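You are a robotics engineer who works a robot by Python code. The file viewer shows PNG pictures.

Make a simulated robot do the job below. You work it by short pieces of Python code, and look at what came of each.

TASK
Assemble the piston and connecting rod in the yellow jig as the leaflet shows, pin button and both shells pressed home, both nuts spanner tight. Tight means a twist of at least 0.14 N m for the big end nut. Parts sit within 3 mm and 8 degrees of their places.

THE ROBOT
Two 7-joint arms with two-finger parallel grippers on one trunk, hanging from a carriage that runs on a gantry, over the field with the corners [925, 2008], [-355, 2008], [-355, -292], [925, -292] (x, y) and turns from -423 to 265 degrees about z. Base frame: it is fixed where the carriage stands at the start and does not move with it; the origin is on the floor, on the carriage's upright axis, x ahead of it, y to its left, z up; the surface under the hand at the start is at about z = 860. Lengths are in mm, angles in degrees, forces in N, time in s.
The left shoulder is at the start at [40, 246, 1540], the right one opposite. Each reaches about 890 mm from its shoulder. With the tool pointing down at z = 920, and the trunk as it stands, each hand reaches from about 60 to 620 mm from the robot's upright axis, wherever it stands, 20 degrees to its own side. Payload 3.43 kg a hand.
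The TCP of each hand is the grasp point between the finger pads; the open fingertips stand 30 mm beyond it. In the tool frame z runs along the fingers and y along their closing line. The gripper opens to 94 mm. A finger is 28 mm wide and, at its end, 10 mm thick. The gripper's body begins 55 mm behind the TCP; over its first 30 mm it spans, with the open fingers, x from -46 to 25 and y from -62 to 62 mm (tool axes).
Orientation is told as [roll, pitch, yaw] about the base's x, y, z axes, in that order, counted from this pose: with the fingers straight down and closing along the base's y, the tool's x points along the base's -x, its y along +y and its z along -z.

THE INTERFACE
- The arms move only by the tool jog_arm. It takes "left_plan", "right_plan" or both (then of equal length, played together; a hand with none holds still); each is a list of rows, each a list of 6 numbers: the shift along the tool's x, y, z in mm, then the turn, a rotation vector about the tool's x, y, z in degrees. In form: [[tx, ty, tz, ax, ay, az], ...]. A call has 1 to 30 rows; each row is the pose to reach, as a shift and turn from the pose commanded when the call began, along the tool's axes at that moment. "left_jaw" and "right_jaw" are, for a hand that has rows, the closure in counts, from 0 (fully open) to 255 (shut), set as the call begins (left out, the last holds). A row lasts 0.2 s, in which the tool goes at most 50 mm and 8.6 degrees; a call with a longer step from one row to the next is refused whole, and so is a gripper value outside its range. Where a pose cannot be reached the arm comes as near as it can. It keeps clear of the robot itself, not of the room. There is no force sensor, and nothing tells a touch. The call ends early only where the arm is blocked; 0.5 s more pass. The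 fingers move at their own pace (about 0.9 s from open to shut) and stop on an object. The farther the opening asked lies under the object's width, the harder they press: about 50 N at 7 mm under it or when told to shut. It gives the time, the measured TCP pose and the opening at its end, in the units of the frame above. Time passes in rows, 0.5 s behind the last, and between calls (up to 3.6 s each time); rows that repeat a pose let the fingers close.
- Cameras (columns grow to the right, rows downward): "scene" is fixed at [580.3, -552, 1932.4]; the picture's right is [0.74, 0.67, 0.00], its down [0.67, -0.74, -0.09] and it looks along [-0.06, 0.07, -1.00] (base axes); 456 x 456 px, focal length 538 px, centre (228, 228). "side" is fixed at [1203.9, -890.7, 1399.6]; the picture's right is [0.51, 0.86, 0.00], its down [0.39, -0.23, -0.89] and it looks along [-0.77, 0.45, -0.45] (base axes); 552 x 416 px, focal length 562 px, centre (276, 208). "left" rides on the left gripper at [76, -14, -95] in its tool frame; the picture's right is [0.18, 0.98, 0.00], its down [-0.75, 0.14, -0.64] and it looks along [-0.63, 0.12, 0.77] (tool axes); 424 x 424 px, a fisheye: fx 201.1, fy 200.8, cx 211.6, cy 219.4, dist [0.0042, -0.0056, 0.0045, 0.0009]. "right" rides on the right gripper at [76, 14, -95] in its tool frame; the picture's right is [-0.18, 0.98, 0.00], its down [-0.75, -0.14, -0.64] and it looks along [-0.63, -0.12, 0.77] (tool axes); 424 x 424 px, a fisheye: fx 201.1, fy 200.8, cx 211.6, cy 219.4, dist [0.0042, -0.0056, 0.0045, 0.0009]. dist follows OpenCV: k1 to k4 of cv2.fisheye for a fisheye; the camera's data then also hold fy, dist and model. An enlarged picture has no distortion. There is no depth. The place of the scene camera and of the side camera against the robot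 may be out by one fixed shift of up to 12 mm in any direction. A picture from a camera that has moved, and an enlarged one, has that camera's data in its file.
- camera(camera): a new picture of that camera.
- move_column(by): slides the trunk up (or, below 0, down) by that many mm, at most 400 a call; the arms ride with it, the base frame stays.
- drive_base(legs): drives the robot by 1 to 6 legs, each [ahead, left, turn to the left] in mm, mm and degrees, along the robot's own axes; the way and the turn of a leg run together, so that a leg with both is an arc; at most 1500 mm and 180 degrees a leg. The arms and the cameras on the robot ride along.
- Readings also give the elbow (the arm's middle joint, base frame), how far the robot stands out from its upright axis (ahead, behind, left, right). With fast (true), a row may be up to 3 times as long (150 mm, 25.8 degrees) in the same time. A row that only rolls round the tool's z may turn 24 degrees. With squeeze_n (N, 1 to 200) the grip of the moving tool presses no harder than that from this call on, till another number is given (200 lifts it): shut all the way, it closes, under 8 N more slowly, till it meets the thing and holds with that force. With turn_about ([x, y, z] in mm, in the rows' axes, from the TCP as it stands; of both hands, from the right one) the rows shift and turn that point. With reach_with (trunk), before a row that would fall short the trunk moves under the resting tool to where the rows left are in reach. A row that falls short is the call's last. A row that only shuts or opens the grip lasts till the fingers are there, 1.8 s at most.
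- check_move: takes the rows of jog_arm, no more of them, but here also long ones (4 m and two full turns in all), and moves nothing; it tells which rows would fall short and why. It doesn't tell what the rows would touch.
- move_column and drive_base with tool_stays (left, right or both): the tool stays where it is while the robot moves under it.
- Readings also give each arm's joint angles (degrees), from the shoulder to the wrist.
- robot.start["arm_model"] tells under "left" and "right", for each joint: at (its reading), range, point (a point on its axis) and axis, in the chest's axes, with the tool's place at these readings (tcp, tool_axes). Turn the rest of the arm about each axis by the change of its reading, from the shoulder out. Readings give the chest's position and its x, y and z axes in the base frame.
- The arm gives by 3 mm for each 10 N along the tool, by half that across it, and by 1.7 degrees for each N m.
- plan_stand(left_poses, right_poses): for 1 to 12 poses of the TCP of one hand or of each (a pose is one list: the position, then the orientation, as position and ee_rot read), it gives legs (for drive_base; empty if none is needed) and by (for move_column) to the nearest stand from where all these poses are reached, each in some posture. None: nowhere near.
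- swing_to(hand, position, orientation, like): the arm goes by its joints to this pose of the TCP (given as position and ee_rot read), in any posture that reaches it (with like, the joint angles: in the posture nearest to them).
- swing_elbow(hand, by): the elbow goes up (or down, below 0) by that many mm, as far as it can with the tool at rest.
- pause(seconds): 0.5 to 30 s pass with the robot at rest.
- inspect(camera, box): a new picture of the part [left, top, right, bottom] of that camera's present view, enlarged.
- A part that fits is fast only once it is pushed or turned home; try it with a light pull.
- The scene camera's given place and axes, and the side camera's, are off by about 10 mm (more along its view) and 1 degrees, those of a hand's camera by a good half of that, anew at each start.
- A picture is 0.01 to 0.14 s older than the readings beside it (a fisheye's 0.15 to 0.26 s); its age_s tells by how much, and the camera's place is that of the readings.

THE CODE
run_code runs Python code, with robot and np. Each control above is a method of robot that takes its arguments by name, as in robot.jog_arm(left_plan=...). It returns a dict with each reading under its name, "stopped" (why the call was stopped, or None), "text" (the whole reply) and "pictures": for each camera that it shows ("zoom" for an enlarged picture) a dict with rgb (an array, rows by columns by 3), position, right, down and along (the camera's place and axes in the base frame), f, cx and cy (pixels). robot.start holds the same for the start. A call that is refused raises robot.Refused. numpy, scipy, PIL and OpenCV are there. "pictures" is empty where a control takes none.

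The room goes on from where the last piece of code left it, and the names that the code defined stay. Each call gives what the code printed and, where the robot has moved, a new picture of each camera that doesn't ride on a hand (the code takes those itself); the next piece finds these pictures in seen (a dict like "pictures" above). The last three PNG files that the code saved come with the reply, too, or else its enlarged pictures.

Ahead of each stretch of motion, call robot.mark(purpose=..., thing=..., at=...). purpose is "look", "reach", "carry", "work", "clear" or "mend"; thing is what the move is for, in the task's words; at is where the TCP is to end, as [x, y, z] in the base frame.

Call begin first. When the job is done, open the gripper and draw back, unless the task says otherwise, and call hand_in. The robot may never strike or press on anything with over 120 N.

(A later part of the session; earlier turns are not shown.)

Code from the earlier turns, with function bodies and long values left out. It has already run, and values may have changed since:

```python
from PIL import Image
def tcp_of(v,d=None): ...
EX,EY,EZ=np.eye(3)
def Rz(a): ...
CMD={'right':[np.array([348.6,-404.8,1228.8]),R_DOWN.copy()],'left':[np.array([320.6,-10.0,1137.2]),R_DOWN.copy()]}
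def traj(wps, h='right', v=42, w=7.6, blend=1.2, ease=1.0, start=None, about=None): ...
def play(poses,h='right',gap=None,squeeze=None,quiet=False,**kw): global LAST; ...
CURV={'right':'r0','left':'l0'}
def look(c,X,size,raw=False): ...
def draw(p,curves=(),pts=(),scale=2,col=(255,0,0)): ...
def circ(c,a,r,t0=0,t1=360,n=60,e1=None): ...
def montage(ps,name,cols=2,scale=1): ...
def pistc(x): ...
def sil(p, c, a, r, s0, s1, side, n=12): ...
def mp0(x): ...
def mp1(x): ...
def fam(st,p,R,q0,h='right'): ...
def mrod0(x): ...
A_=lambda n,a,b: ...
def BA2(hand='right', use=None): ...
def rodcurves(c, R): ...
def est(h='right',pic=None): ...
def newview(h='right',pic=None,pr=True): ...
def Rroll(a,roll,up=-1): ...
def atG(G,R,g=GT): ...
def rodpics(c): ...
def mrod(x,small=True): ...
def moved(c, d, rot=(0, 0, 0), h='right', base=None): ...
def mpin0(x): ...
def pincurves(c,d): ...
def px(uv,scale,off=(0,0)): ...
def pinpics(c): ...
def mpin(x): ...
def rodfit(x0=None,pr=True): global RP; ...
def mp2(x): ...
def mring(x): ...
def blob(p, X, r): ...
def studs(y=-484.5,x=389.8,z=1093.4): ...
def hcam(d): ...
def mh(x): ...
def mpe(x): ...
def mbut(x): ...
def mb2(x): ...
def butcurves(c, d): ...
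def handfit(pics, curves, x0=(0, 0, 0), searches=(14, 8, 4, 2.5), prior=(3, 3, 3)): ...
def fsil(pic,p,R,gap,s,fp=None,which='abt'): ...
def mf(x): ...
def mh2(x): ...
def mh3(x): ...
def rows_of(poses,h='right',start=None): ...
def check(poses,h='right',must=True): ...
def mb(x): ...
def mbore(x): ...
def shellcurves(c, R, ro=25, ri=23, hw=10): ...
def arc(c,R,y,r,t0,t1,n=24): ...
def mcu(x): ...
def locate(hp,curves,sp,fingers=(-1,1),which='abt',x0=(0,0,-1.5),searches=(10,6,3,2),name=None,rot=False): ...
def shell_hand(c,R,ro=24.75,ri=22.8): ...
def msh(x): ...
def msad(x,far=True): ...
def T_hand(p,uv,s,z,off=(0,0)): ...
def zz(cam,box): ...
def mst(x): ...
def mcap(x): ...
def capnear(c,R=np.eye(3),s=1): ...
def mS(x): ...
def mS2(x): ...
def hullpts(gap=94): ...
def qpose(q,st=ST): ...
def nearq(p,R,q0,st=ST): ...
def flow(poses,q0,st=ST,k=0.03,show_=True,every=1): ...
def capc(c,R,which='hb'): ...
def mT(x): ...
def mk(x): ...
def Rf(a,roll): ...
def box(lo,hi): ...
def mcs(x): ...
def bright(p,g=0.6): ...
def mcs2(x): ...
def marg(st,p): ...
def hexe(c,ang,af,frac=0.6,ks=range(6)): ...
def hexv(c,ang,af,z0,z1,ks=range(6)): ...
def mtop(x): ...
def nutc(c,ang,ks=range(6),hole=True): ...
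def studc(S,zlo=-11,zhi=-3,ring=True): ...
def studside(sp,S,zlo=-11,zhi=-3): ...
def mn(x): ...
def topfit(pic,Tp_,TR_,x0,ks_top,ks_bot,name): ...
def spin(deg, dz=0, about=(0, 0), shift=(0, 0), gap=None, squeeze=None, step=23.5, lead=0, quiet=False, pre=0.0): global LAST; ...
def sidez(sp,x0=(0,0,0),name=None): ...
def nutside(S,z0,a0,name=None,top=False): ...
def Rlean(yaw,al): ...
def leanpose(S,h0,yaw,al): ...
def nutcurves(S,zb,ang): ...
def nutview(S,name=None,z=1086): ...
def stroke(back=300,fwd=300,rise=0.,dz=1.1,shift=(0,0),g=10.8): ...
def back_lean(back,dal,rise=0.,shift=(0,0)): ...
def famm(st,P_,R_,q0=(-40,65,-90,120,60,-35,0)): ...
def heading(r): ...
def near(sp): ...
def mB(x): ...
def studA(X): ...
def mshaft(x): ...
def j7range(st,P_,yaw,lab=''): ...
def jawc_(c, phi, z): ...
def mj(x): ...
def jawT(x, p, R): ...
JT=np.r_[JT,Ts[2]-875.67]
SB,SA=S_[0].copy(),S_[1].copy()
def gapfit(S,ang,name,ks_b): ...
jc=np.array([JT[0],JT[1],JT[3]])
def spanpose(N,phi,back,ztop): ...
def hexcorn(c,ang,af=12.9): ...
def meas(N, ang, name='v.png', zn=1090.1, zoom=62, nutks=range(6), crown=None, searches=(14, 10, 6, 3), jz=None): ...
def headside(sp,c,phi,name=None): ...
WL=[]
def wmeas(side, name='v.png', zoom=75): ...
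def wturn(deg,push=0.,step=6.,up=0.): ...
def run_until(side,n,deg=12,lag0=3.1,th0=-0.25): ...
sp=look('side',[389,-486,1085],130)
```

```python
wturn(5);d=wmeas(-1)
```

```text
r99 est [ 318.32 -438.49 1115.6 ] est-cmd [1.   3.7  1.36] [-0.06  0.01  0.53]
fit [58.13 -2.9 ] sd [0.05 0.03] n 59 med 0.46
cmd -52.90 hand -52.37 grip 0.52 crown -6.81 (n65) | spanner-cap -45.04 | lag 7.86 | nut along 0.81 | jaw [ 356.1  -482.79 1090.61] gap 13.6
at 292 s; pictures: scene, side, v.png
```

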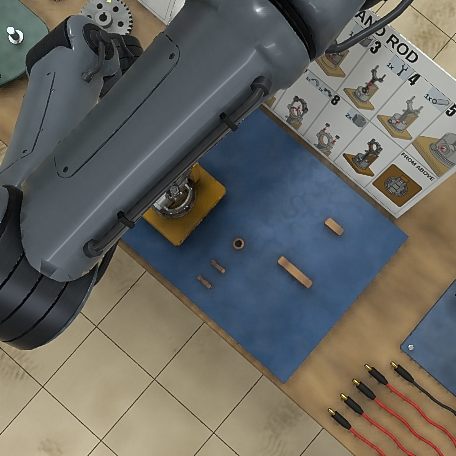

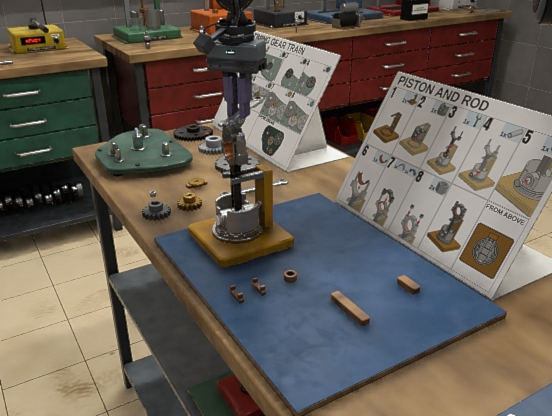

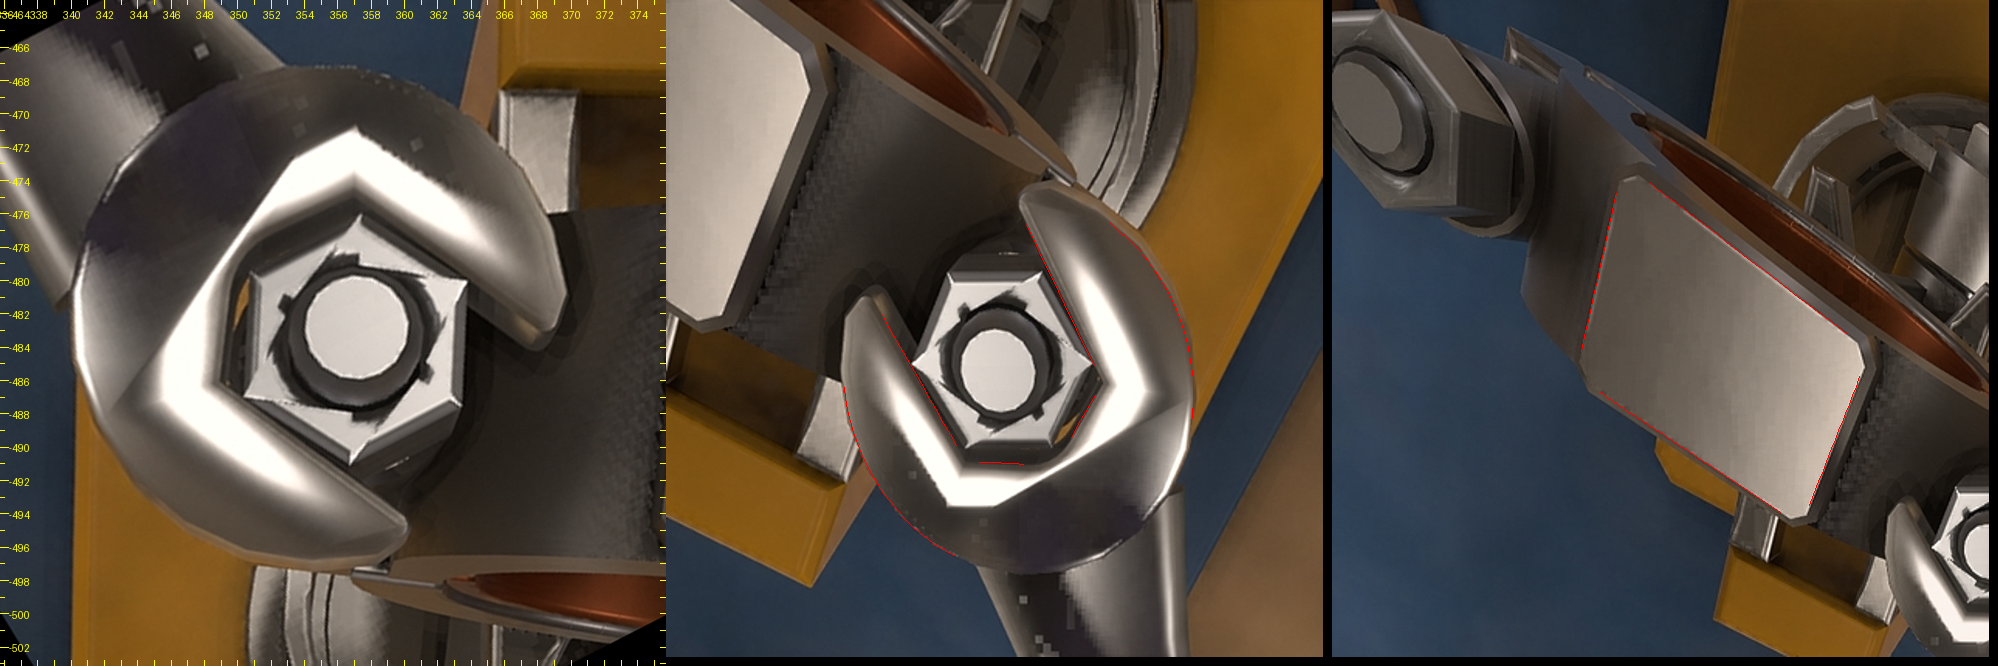

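```python
r=robot.pause(seconds=0.5);LAST=r;print(r['text'][:900])
newview(pr=True);d=wmeas(-1)
sp=look('side',[389,-486,950],240);Image.fromarray(sp['rgb']).resize((1000,1000)).save('s.png')
```

```text
clock: 292.1
left_position: [763.5, -69.0, 1208.8]
left_ee_rot: [0.0, 0.0, -0.1]
left_finger_gap: 94.0
left_joint angles: [1.6, -0.7, -43.0, 114.0, 1.3, -115.6, 41.8]
left_elbow: [518.5, 161.0, 1270.7]
right_position: [318.2, -436.8, 1115.9]
right_ee_rot: [-0.1, 0.0, 127.3]
right_finger_gap: 13.6
right_joint angles: [-7.9, 83.0, -122.3, 125.2, 49.3, -32.4, -64.4]
right_elbow: [454.4, -640.1, 1546.0]
trunk travel left (down, up): [-765.0, 16.0]
robot x, y, heading: [445.4, -54.1, 0.3]
stands out: [375.0, 202.0, 316.0, 653.0]
chest position: [443.7, -59.5, 1608.3]
chest axes: [[1.0, -0.0009, 0.0001], [0.0009, 1.0, 0.0], [-0.0001, 0.0, 1.0]]
r100 est [ 318.01 -438.3  1115.62] est-cmd [0.69 3.89 1.39] [ 0.04 -0.02  0.18]
fit [58.21 -2.97] sd [0.1  0.04] n 57 med 0.45
cmd -52.90 hand -52.72 grip 0.59 crown -5.96 (n65) | spanner-cap -46.18 | lag 6.72 | nut along 0.73 | jaw [ 355.64 -482.81 1090.57] gap 13.6
at 292 s; pictures: scene, side, v.png, s.png
```

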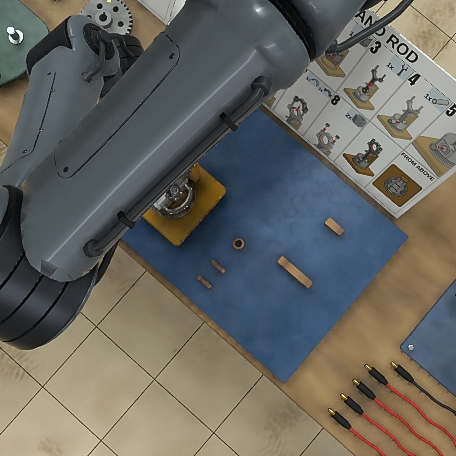

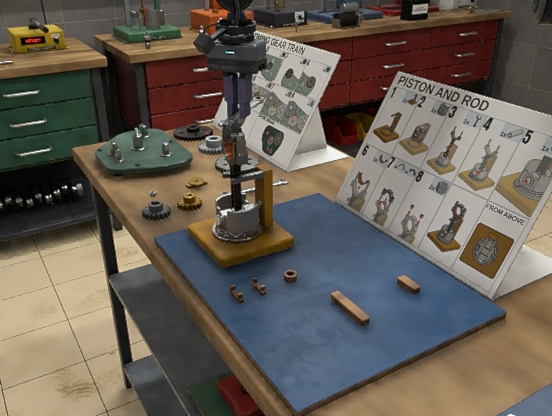

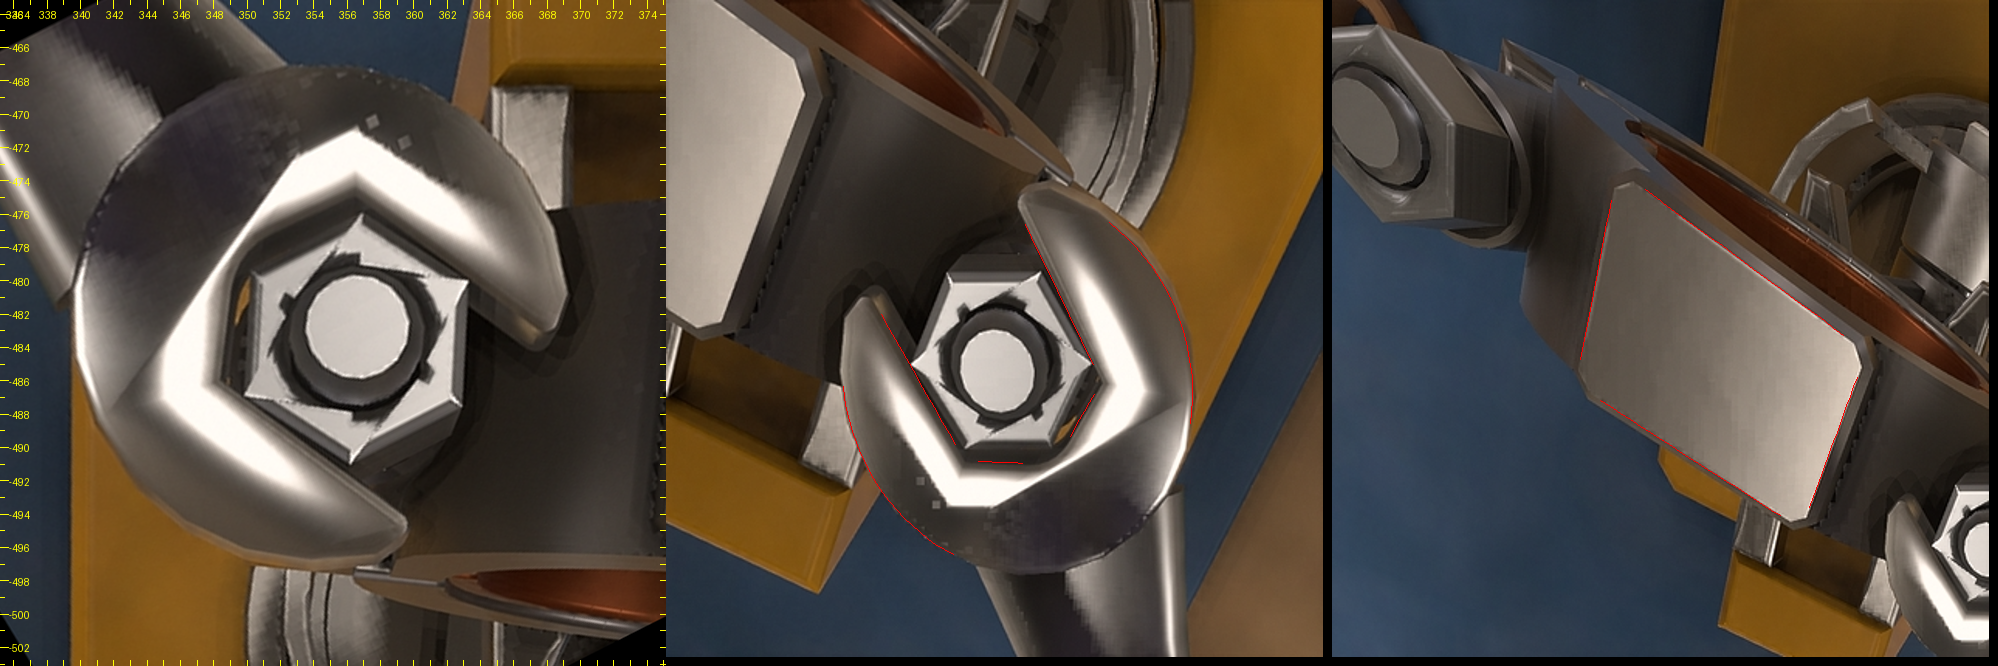

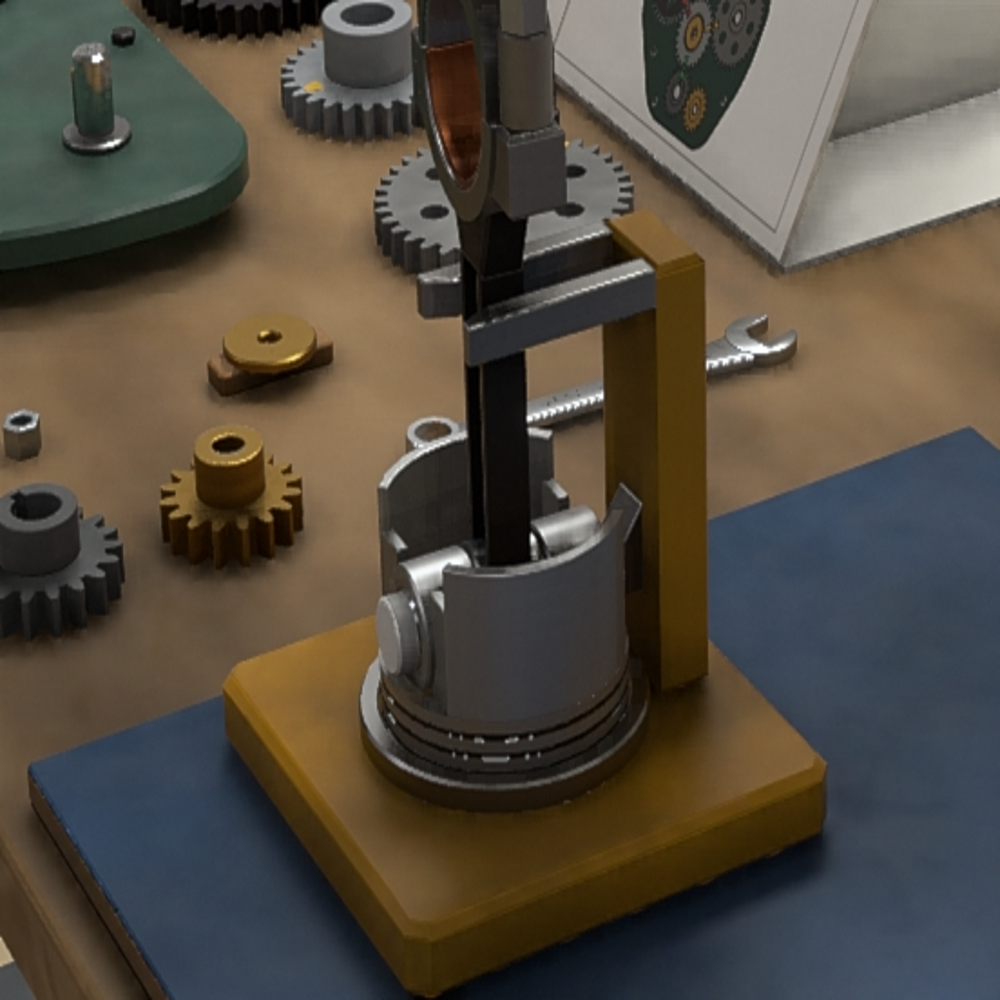

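```python
def wstep(side,deg):
    global LAST
    wturn(deg);LAST=robot.pause(seconds=0.5);newview(pr=True);return wmeas(side)
d=wstep(-1,12)
```

```text
r101 est [ 327.06 -432.42 1115.71] est-cmd [-0.51  3.05  1.47] [0.15 0.14 0.79]
r102 est [ 327.68 -432.57 1115.73] est-cmd [0.12 2.89 1.5 ] [0.18 0.2  0.48]
fit [58.   -3.59] sd [0.07 0.03] n 60 med 0.49
cmd -64.90 hand -64.42 grip 1.20 crown -6.43 (n67) | spanner-cap -56.78 | lag 8.12 | nut along 0.77 | jaw [ 355.87 -483.26 1090.44] gap 13.9
at 293 s; pictures: scene, side, v.png
```

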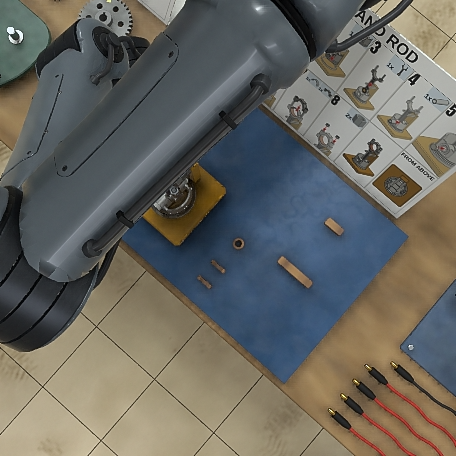

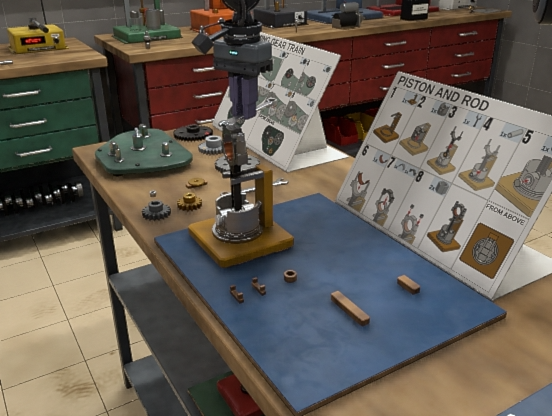

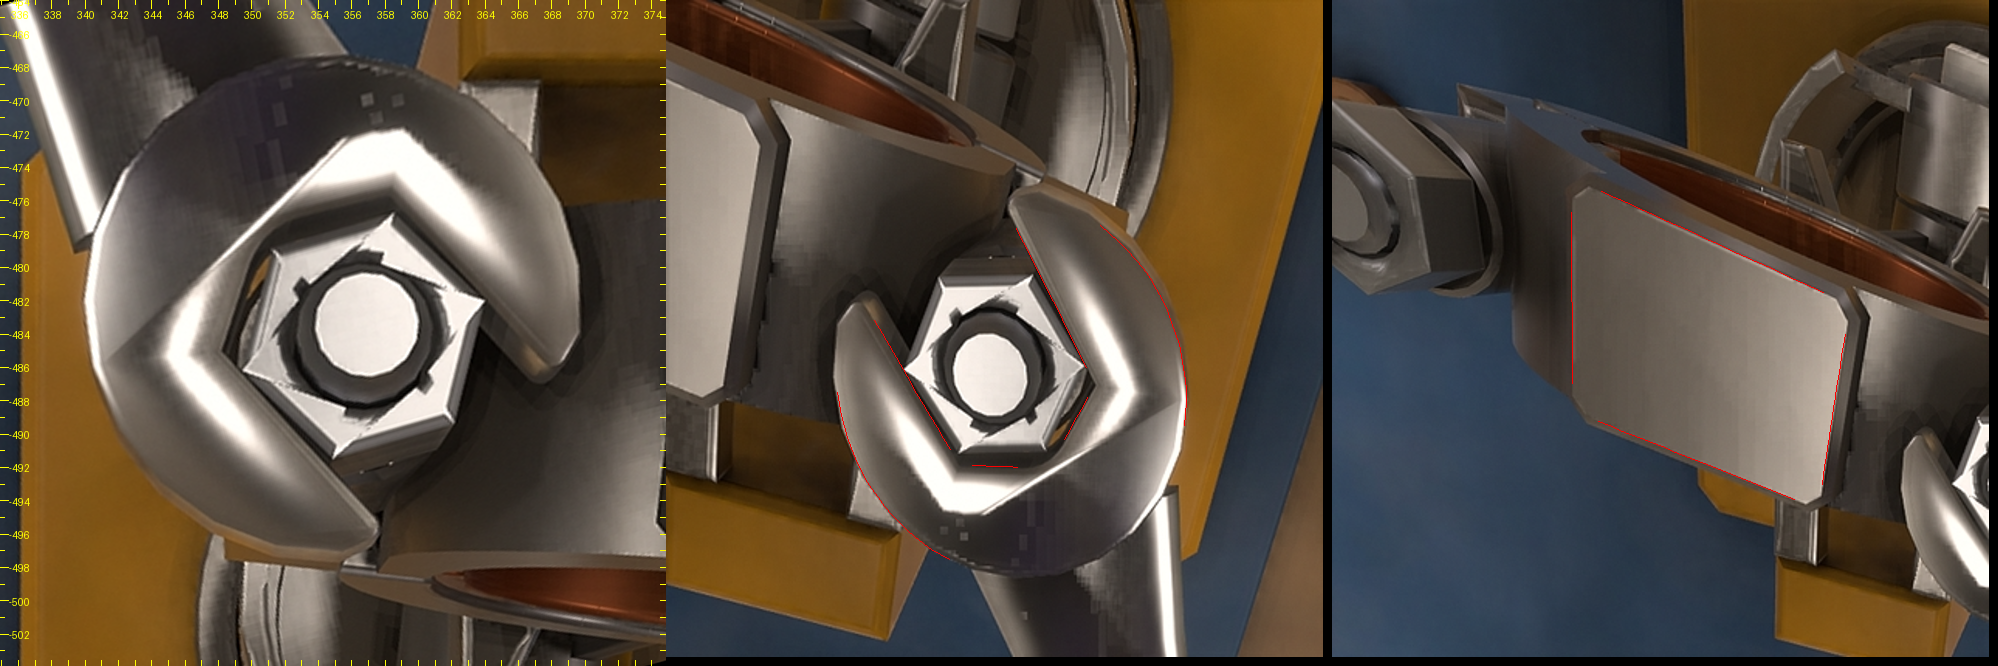

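```python
d=wstep(-1,10)
```

```text
r103 est [ 336.48 -427.81 1115.52] est-cmd [-0.55  3.77  1.28] [0.05 0.43 0.87]
r104 est [ 336.02 -427.91 1115.19] est-cmd [-1.01  3.67  0.95] [0.02 0.41 0.67]
fit [57.95 -3.77] sd [0.04 0.03] n 62 med 0.44
cmd -74.90 hand -74.23 grip 1.38 crown -7.08 (n71) | spanner-cap -65.76 | lag 9.14 | nut along 0.24 | jaw [ 355.22 -482.64 1090.  ] gap 13.9
at 295 s; pictures: scene, side, v.png
```

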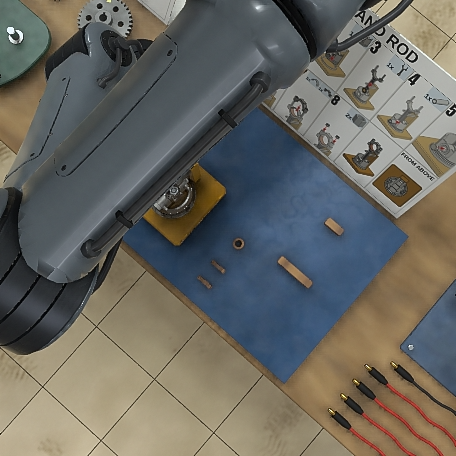

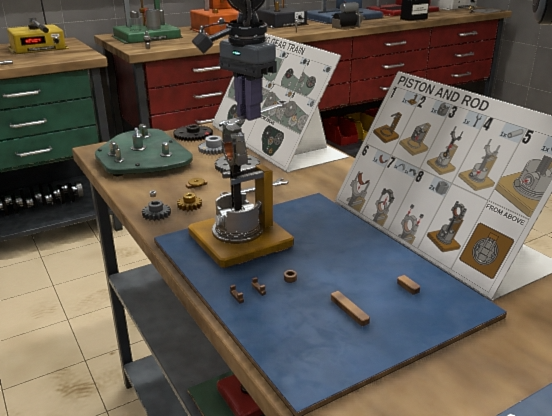

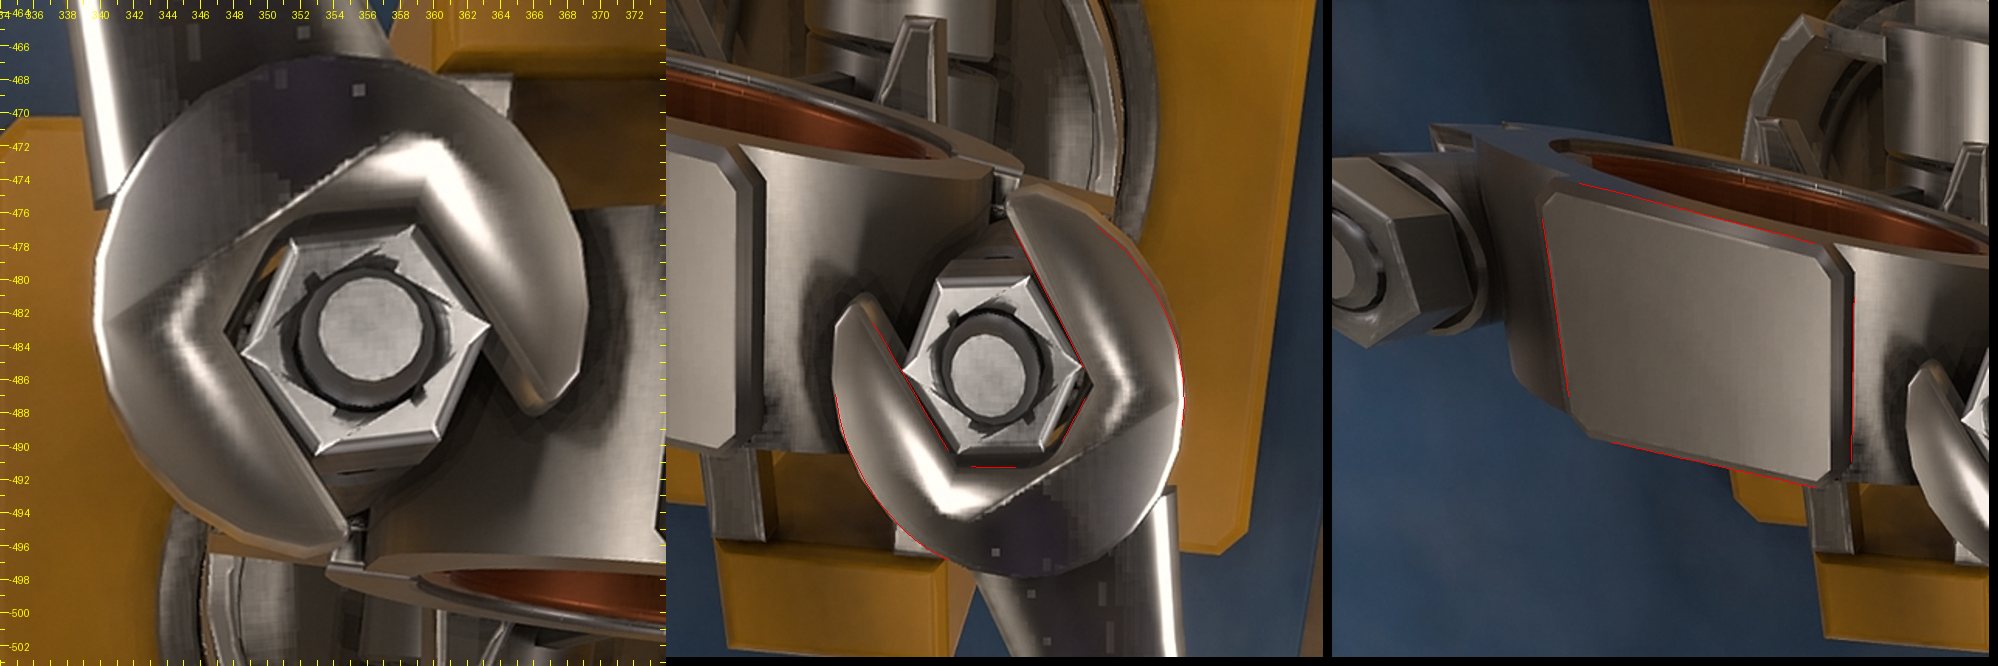

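```python
print(jc,JT,CMD['right'][0])
p0,R0=CMD['right'];ab=np.array([58.6,-2.25,0]);c=p0+R0@ab
Rb=R0@Rz(-8.5);pb=c-Rb@ab
mdir=Rb@Rz(-15.9)[:,0];print(mdir)
NA=np.array([422.8,-489.0]);phiA=-88.5
pA,RA=spanpose(NA,phiA,24,1091.6);pA=pA-np.array([0.6,3.4,2.0])
print(pA,np.degrees(np.arctan2(RA[1,0],RA[0,0])))
```

```text
[58.13 -2.37 25.04] [ 58.13  -2.37 -15.88  25.04] [ 337.03 -431.58 1114.24]
[ 0.64 -0.77  0.  ]
[ 433.43 -411.45 1114.64] -104.1
at 295 s; pictures: none, as the robot has not moved
```

```python
up=np.array([0,0,1.])
ps=[]
for t in (0.5,1.):
    R=R0@Rz(-8.5*t);ps.append((c-R@ab,R))
w=[(pb-mdir*15+up*2,Rb,8,7.6),(pb-mdir*27+up*12,Rb,16,7.6),(pA+up*10+np.array([-6,8,0]),RA,30,7.6),(pA,RA,12,7.6)]
tr=ps+traj(w,start=ps[-1])
for p,R in tr: print(np.round(p+R@jc+[0.6,3.4,1.5],1),round(np.degrees(np.arctan2(R[1,0],R[0,0]))+180,1))
check(tr)
robot.mark(purpose='carry',thing='spanner, to the first nut',at=[float(v) for v in pA])
play(tr);LAST=robot.pause(seconds=0.5);newview()
cj,phi,xn,xj,h=meas(NA,91.5+30)
```

```text
[ 355.  -483.7 1090.7] 109.4
[ 355.  -483.7 1090.7] 113.6
[ 353.2 -481.5 1091.1] 113.6
[ 348.7 -476.  1092. ] 113.6
[ 343.  -469.2 1096.1] 113.6
[ 343.2 -463.8 1102. ] 111.3
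[ 356.7 -463.7 1102.3] 104.7
[ 371.4 -463.4 1102. ] 97.6
[ 385.9 -462.2 1101.7] 90.6
[ 400.4 -460.2 1101.4] 83.5
[ 413.7 -458.5 1100.1] 77.4
[ 420.3 -462.5 1094.2] 75.9
[ 422.2 -465.  1091.1] 75.9
every row is in reach
t 297.5 stop None cmd [ 433.43 -411.45 1114.64] read-cmd [-0.93  6.25  0.36] fk-cmd [0.65 5.19 0.26] rot [ 0.17 -0.15  0.4 ] gap 13.3
   q [2.4, 88.8, -106.9, 135.3, 20.6, -44.4, -0.7] elbow [475.3, -641.2, 1569.6] chest [443.6, -59.5, 1608.3]
r105 est [ 432.51 -405.58 1115.15] est-cmd [-0.92  5.86  0.51] [ 0.2  -0.05  0.38]
fit [ 58.62  -2.48 -15.61] sd [0.12 0.05 0.6 ] n 67 med 0.31
fit [ 422.09 -489.04  120.46] sd [0.04 0.04 1.43] n 84 med 0.61
jaw [ 421.03 -463.03 1089.9 ] phi -88.11 nut [ 422.09 -489.04  120.46] along 26.03 left 0.19 angle nut-jaw -1.43
at 298 s; pictures: scene, side, v.png
```

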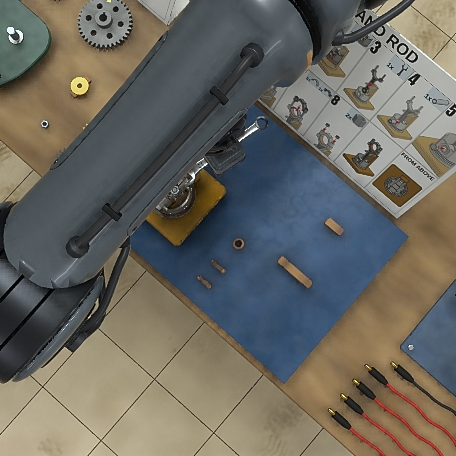

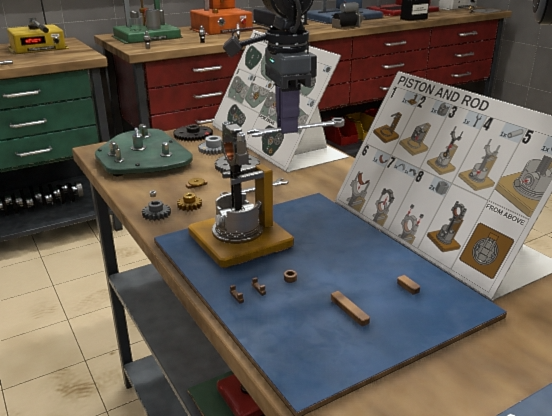

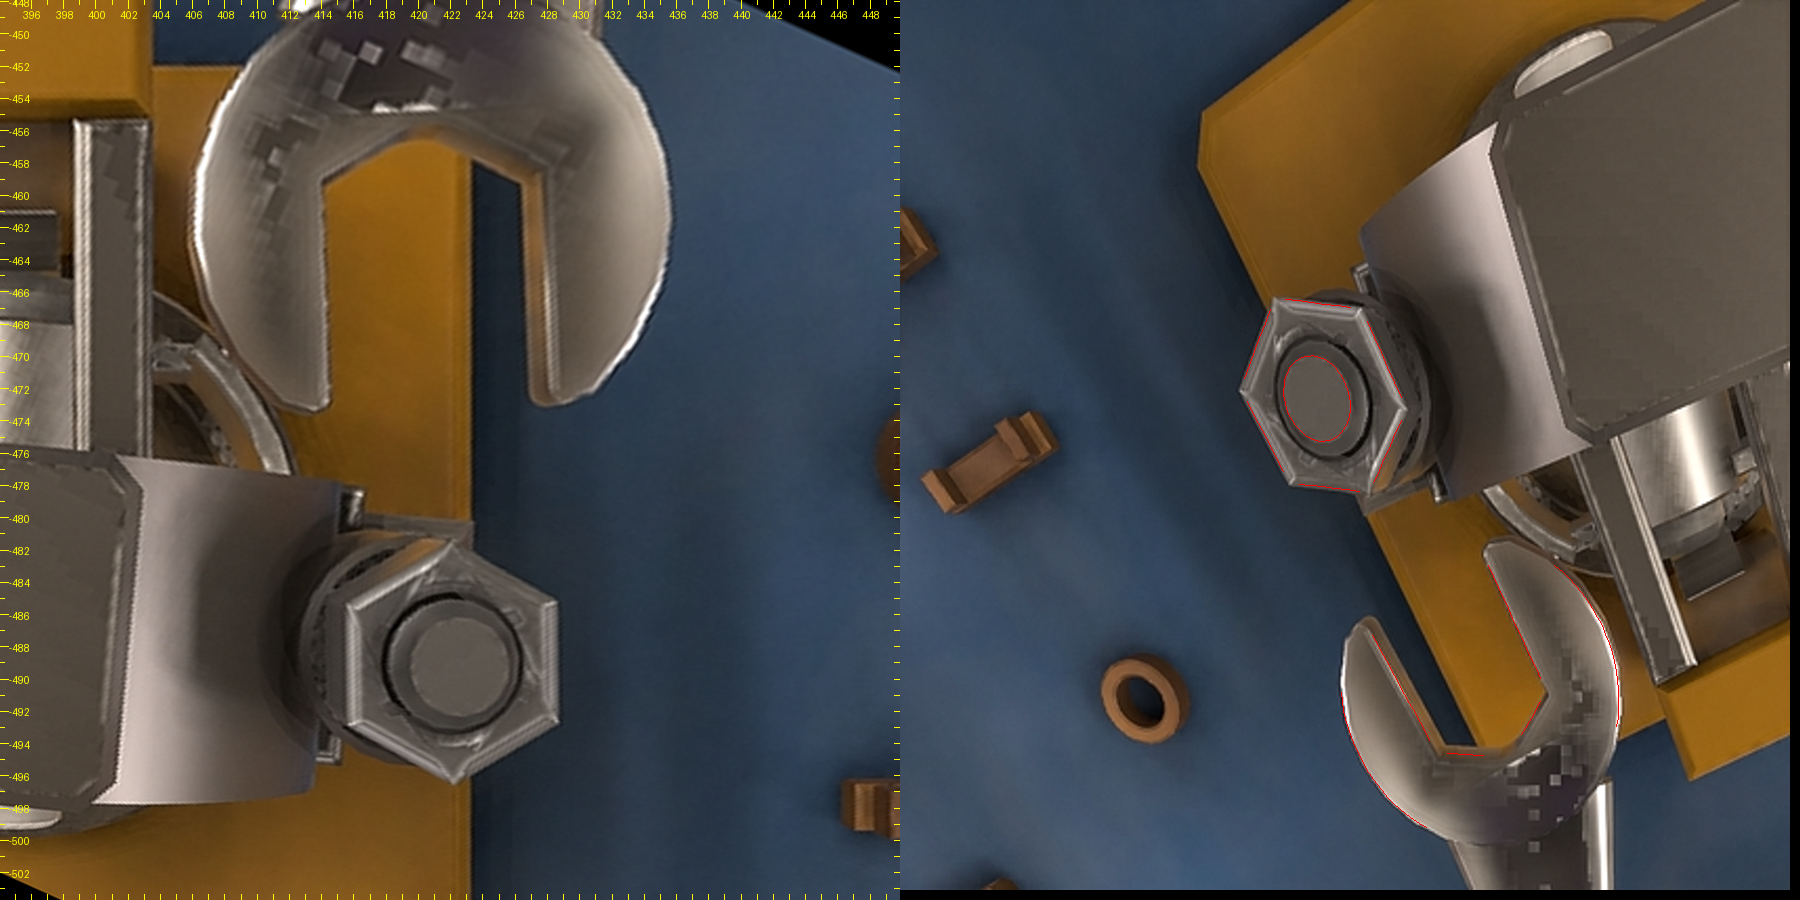

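```python
sp=look('side',[422,-476,1086],70)
Tp,TR=tcp_of(CURV['right'])
cur=jawT([xj[0],xj[1],xj[2],jc[2]],Tp,TR)+hexe(np.array([xn[0],xn[1],1090.4]),xn[2],12.9,.75,range(6))+[circ([xn[0],xn[1],1093.4],EZ,2.9)]
im=draw(sp,cur,scale=2.2)
sp2=look('side',[422,-440,1090],220)
montage([im,Image.fromarray(sp2['rgb']).resize((900,900))],'v.png',2)
```

```text
montage too large (2428, 915)
at 298 s; pictures: none, as the robot has not moved
```

```python
im.resize((1200,int(1200*im.size[1]/im.size[0]))).save('v.png') if hasattr(im,'resize') and not isinstance(im,np.ndarray) else Image.fromarray(im).save('v.png')
Image.fromarray(sp2['rgb']).resize((1100,int(1100*sp2['rgb'].shape[0]/sp2['rgb'].shape[1]))).save('s.png')
```

```text
at 298 s; pictures: v.png, s.png
```

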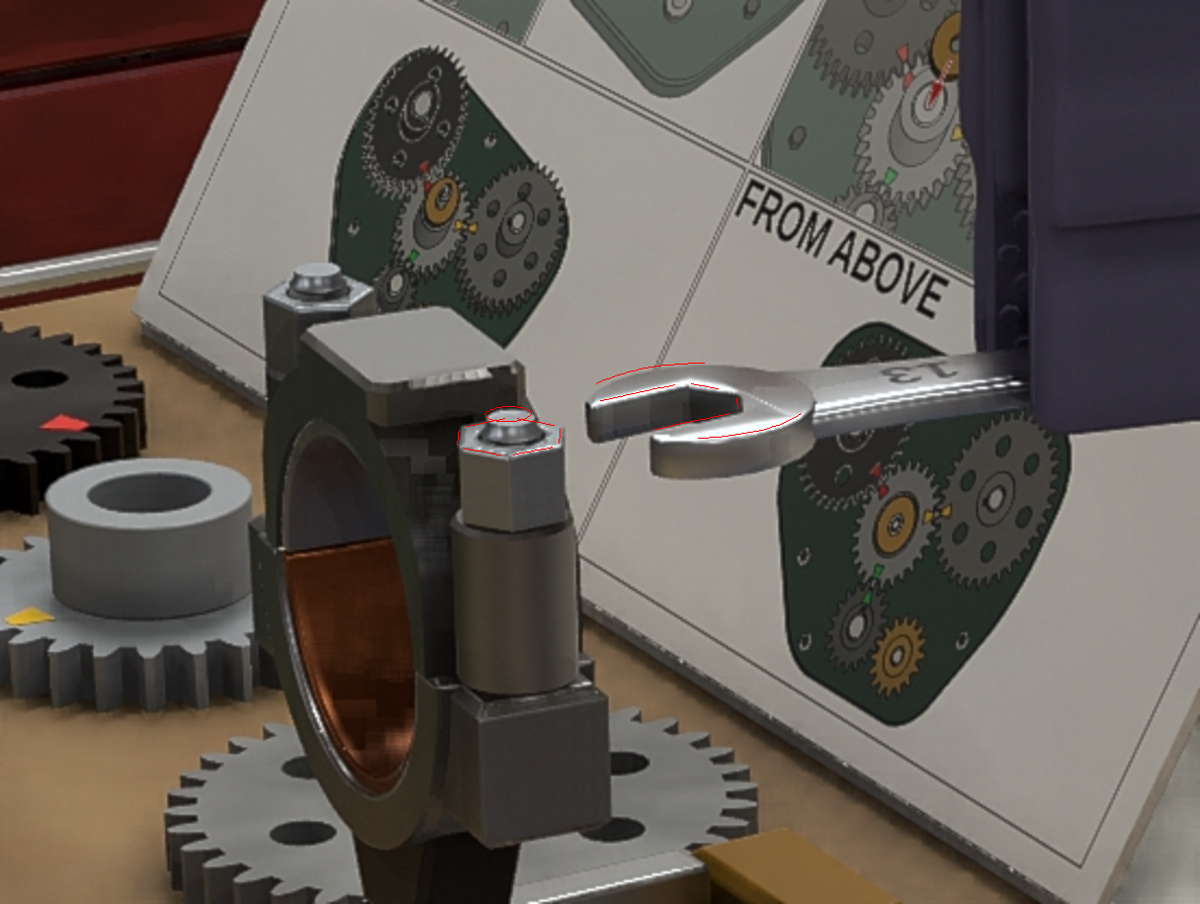

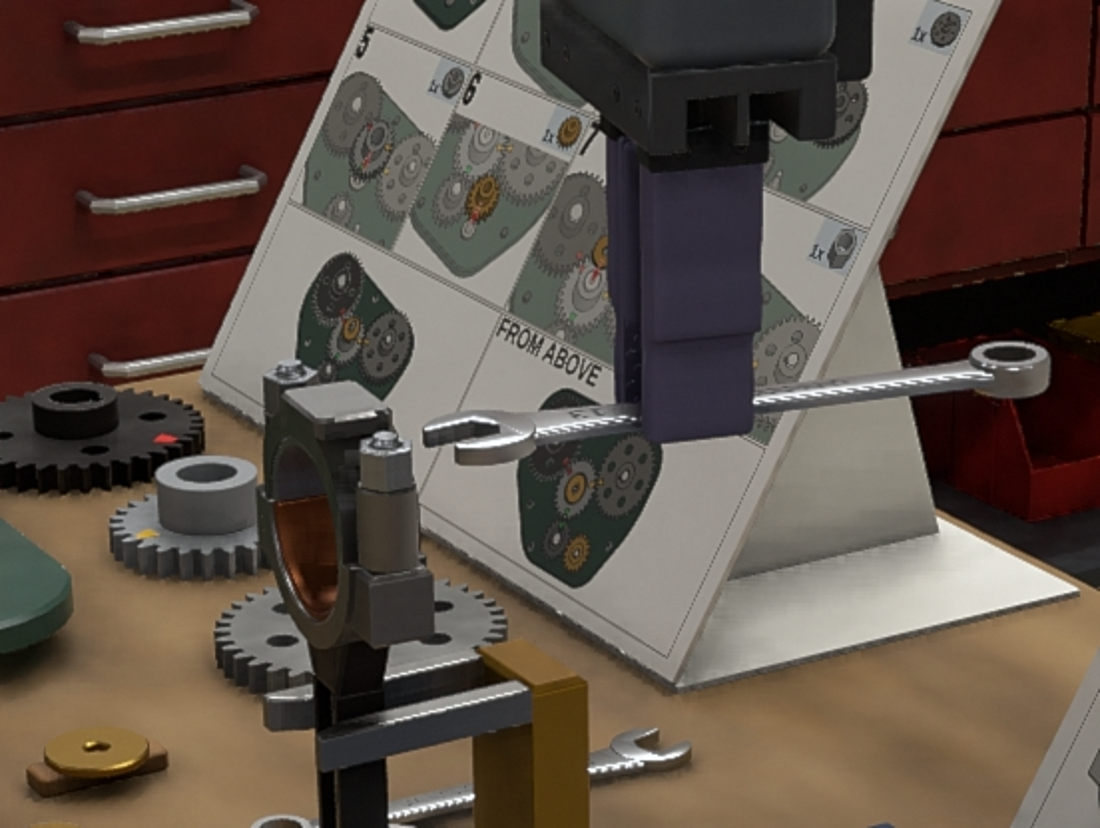

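```python
m=Rz(phi)[:,0];l=Rz(phi)[:,1]
p1,R1=moved(cj,m*6+l*0.2+up*1.6,(0,0,-1.2));p2,R2=moved(cj,m*24.8+l*0.2+up*1.7,(0,0,-1.2))
robot.mark(purpose='carry',thing='spanner, onto the first nut',at=[float(v) for v in p2])
play(traj([(p1,R1,6,7.6),(p2,R2,4.5,7.6)]));LAST=robot.pause(seconds=0.5);newview()
cj,phi,xn,xj,h=meas(xn[:2],xn[2])
```

```text
t 299.9 stop None cmd [ 435.53 -436.5  1116.34] read-cmd [0.27 3.7  0.96] fk-cmd [0.93 3.44 0.92] rot [-0.02  0.32  0.1 ] gap 13.2
   q [3.2, 93.0, -105.5, 134.2, 15.7, -40.1, 3.9] elbow [474.2, -647.7, 1595.1] chest [443.6, -59.5, 1608.3]
r106 est [ 436.03 -433.13 1117.3 ] est-cmd [0.5  3.37 0.97] [-0.12  0.35  0.13]
fit [ 58.26  -2.26 -15.75] sd [0.06 0.03 0.47] n 71 med 0.24
fit [ 422.61 -489.72  118.4 ] sd [0.06 0.06 1.87] n 53 med 0.57
jaw [ 422.82 -490.01 1092.47] phi -89.42 nut [ 422.61 -489.72  118.4 ] along -0.30 left -0.21 angle nut-jaw -2.18
at 300 s; pictures: scene, side, v.png
```

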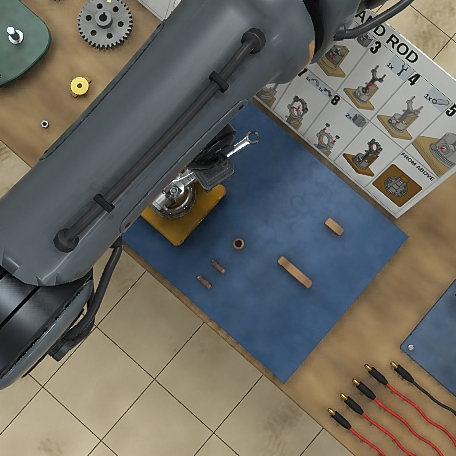

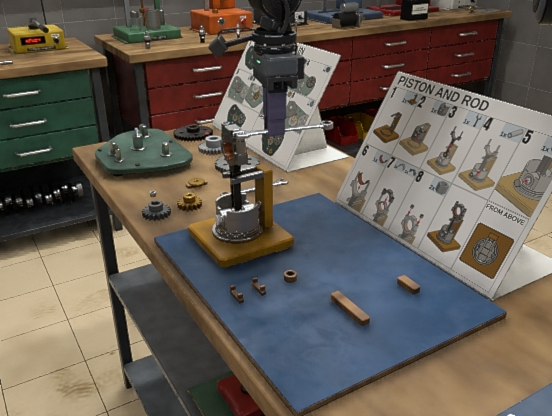

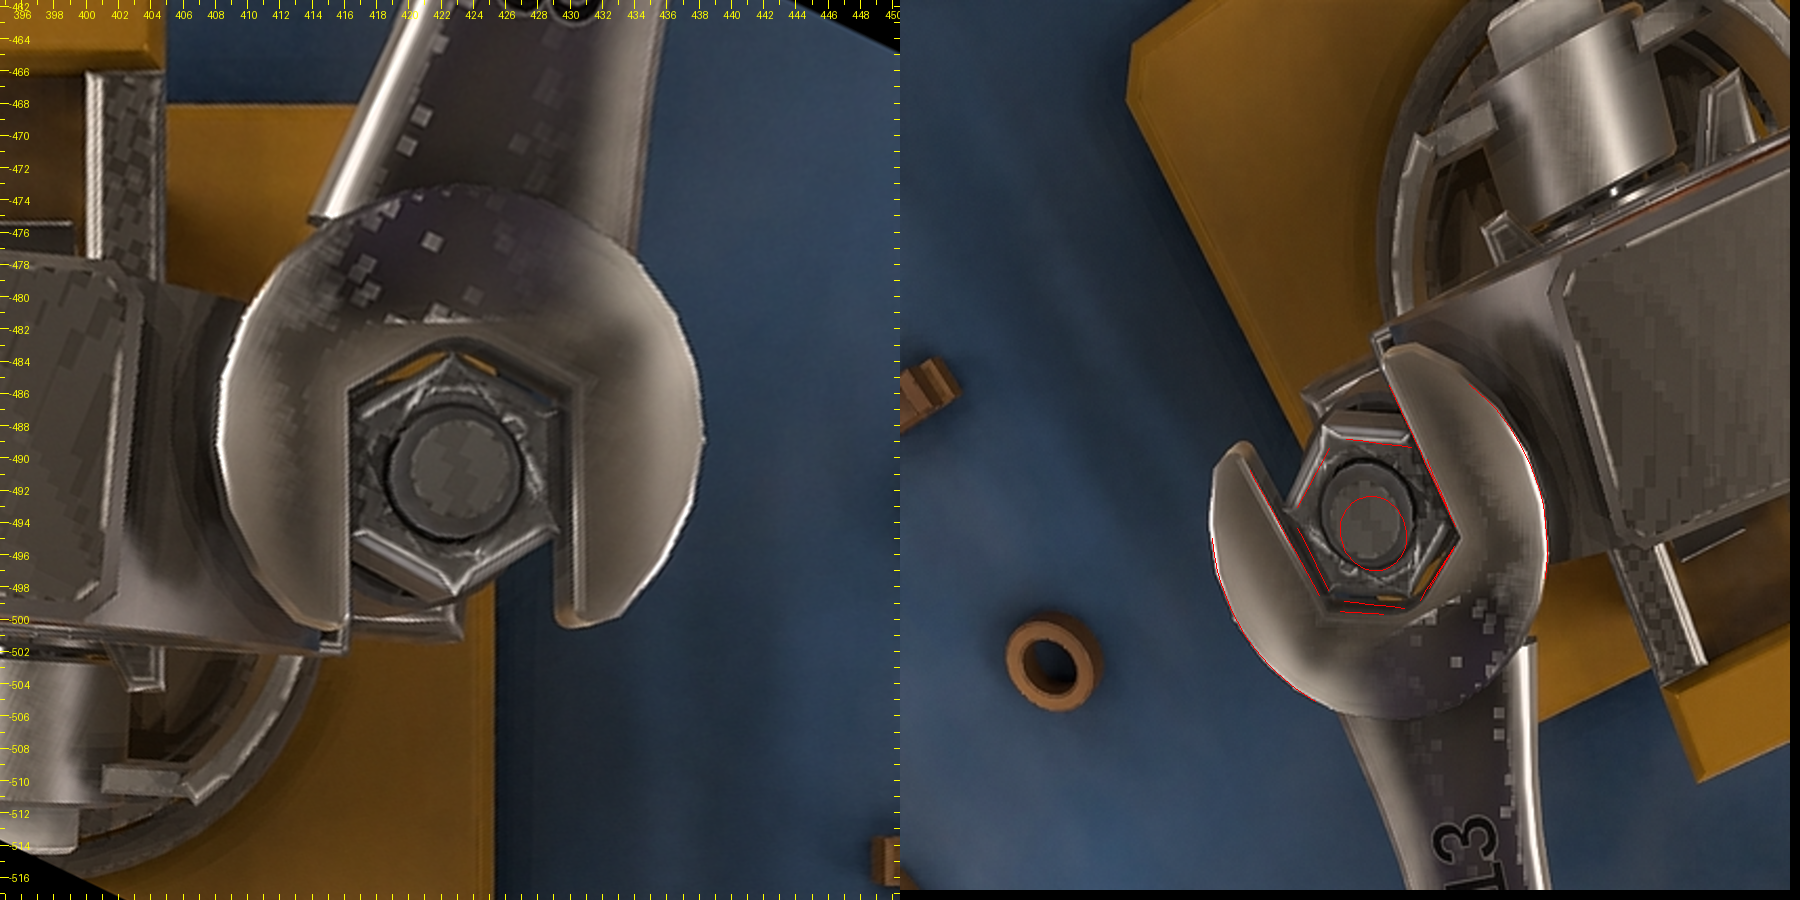

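```python
def wplan(deg,push=0.,step=6.,up=0.,ab=np.array([58.6,-2.25,0]),ramp=None):
    p0,R0=CMD['right'];c=p0+R0@ab;n=int(np.ceil(abs(deg)/step));ps=[]
    for k in range(1,n+1):
        t=k/n;R=R0@Rz(deg*t);s=min(1,(ramp or 3)*t)
        ps.append((c+R0@Rz(-15.9)@[push*s,0,0]+[0,0,up*s]-R@ab,R))
    return ps
q0=LAST['right_joint angles']
_=flow(wplan(160),q0,every=3)
ps=wplan(105,push=-0.5,up=-1.1,ramp=6);check(ps)
robot.mark(purpose='work',thing='first nut, with the spanner',at=[float(v) for v in ps[-1][0]])
play(ps);LAST=robot.pause(seconds=0.5);newview();WL.append(dict(xj=np.array([58.2,-2.2])));d=wmeas(+1)
```

```text
[ 452 -443 1116] [ 33  60 -90 133 -66 -54 116] dq 4 err 0.0 tips z 1086 y -399 body 1171
[ 466 -455 1116] [ 32  64 -88 133 -63 -52 128] dq 4 err 0.0 tips z 1086 y -401 body 1171
[ 476 -470 1116] [ 30  68 -86 133 -59 -50 140] dq 4 err 0.0 tips z 1086 y -411 body 1171
[ 481 -488 1116] [ 28  72 -85 133 -54 -48 152] dq 4 err 0.0 tips z 1086 y -429 body 1171
[ 480 -506 1116] [ 26  76 -84 133 -49 -47 164] dq 4 err 0.0 tips z 1086 y -446 body 1171
[ 473 -523 1116] [-17  75 -41 134 -50 -48 172] dq 41 err 1.6 tips z 1086 y -466 body 1171
[ 462 -537 1116] [-49  48   5 133 -69 -54 172] dq 10 err 0.2 tips z 1086 y -488 body 1171
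[ 447 -547 1116] [-50  19  22 133 -84 -61 172] dq 8 err 1.3 tips z 1086 y -511 body 1171
[ 429 -552 1116] [-51   3  31 134 -84 -65 172] dq 5 err 6.5 tips z 1086 y -533 body 1171
every row is in reach
t 304.3 stop None cmd [ 473.96 -520.74 1115.24] read-cmd [1.24 4.34 0.96] fk-cmd [1.23 4.56 0.93] rot [ 0.29  0.29 -0.2 ] gap 13.2
   q [13.5, 101.7, -102.8, 126.6, -1.4, -25.0, 118.4] elbow [468.5, -641.9, 1645.8] chest [443.0, -58.2, 1610.1]
r107 est [ 474.99 -516.93 1116.11] est-cmd [1.03 3.81 0.88] [ 0.15  0.26 -0.08]
fit [58.18 -2.21] sd [0.04 0.03] n 55 med 0.25
cmd 149.70 hand 149.62 grip -0.16 crown -5.64 (n49) | spanner-cap 155.10 | lag 5.40 | nut along 0.69 | jaw [ 423.57 -489.34 1091.38] gap 13.3
at 305 s; pictures: scene, side, v.png
```

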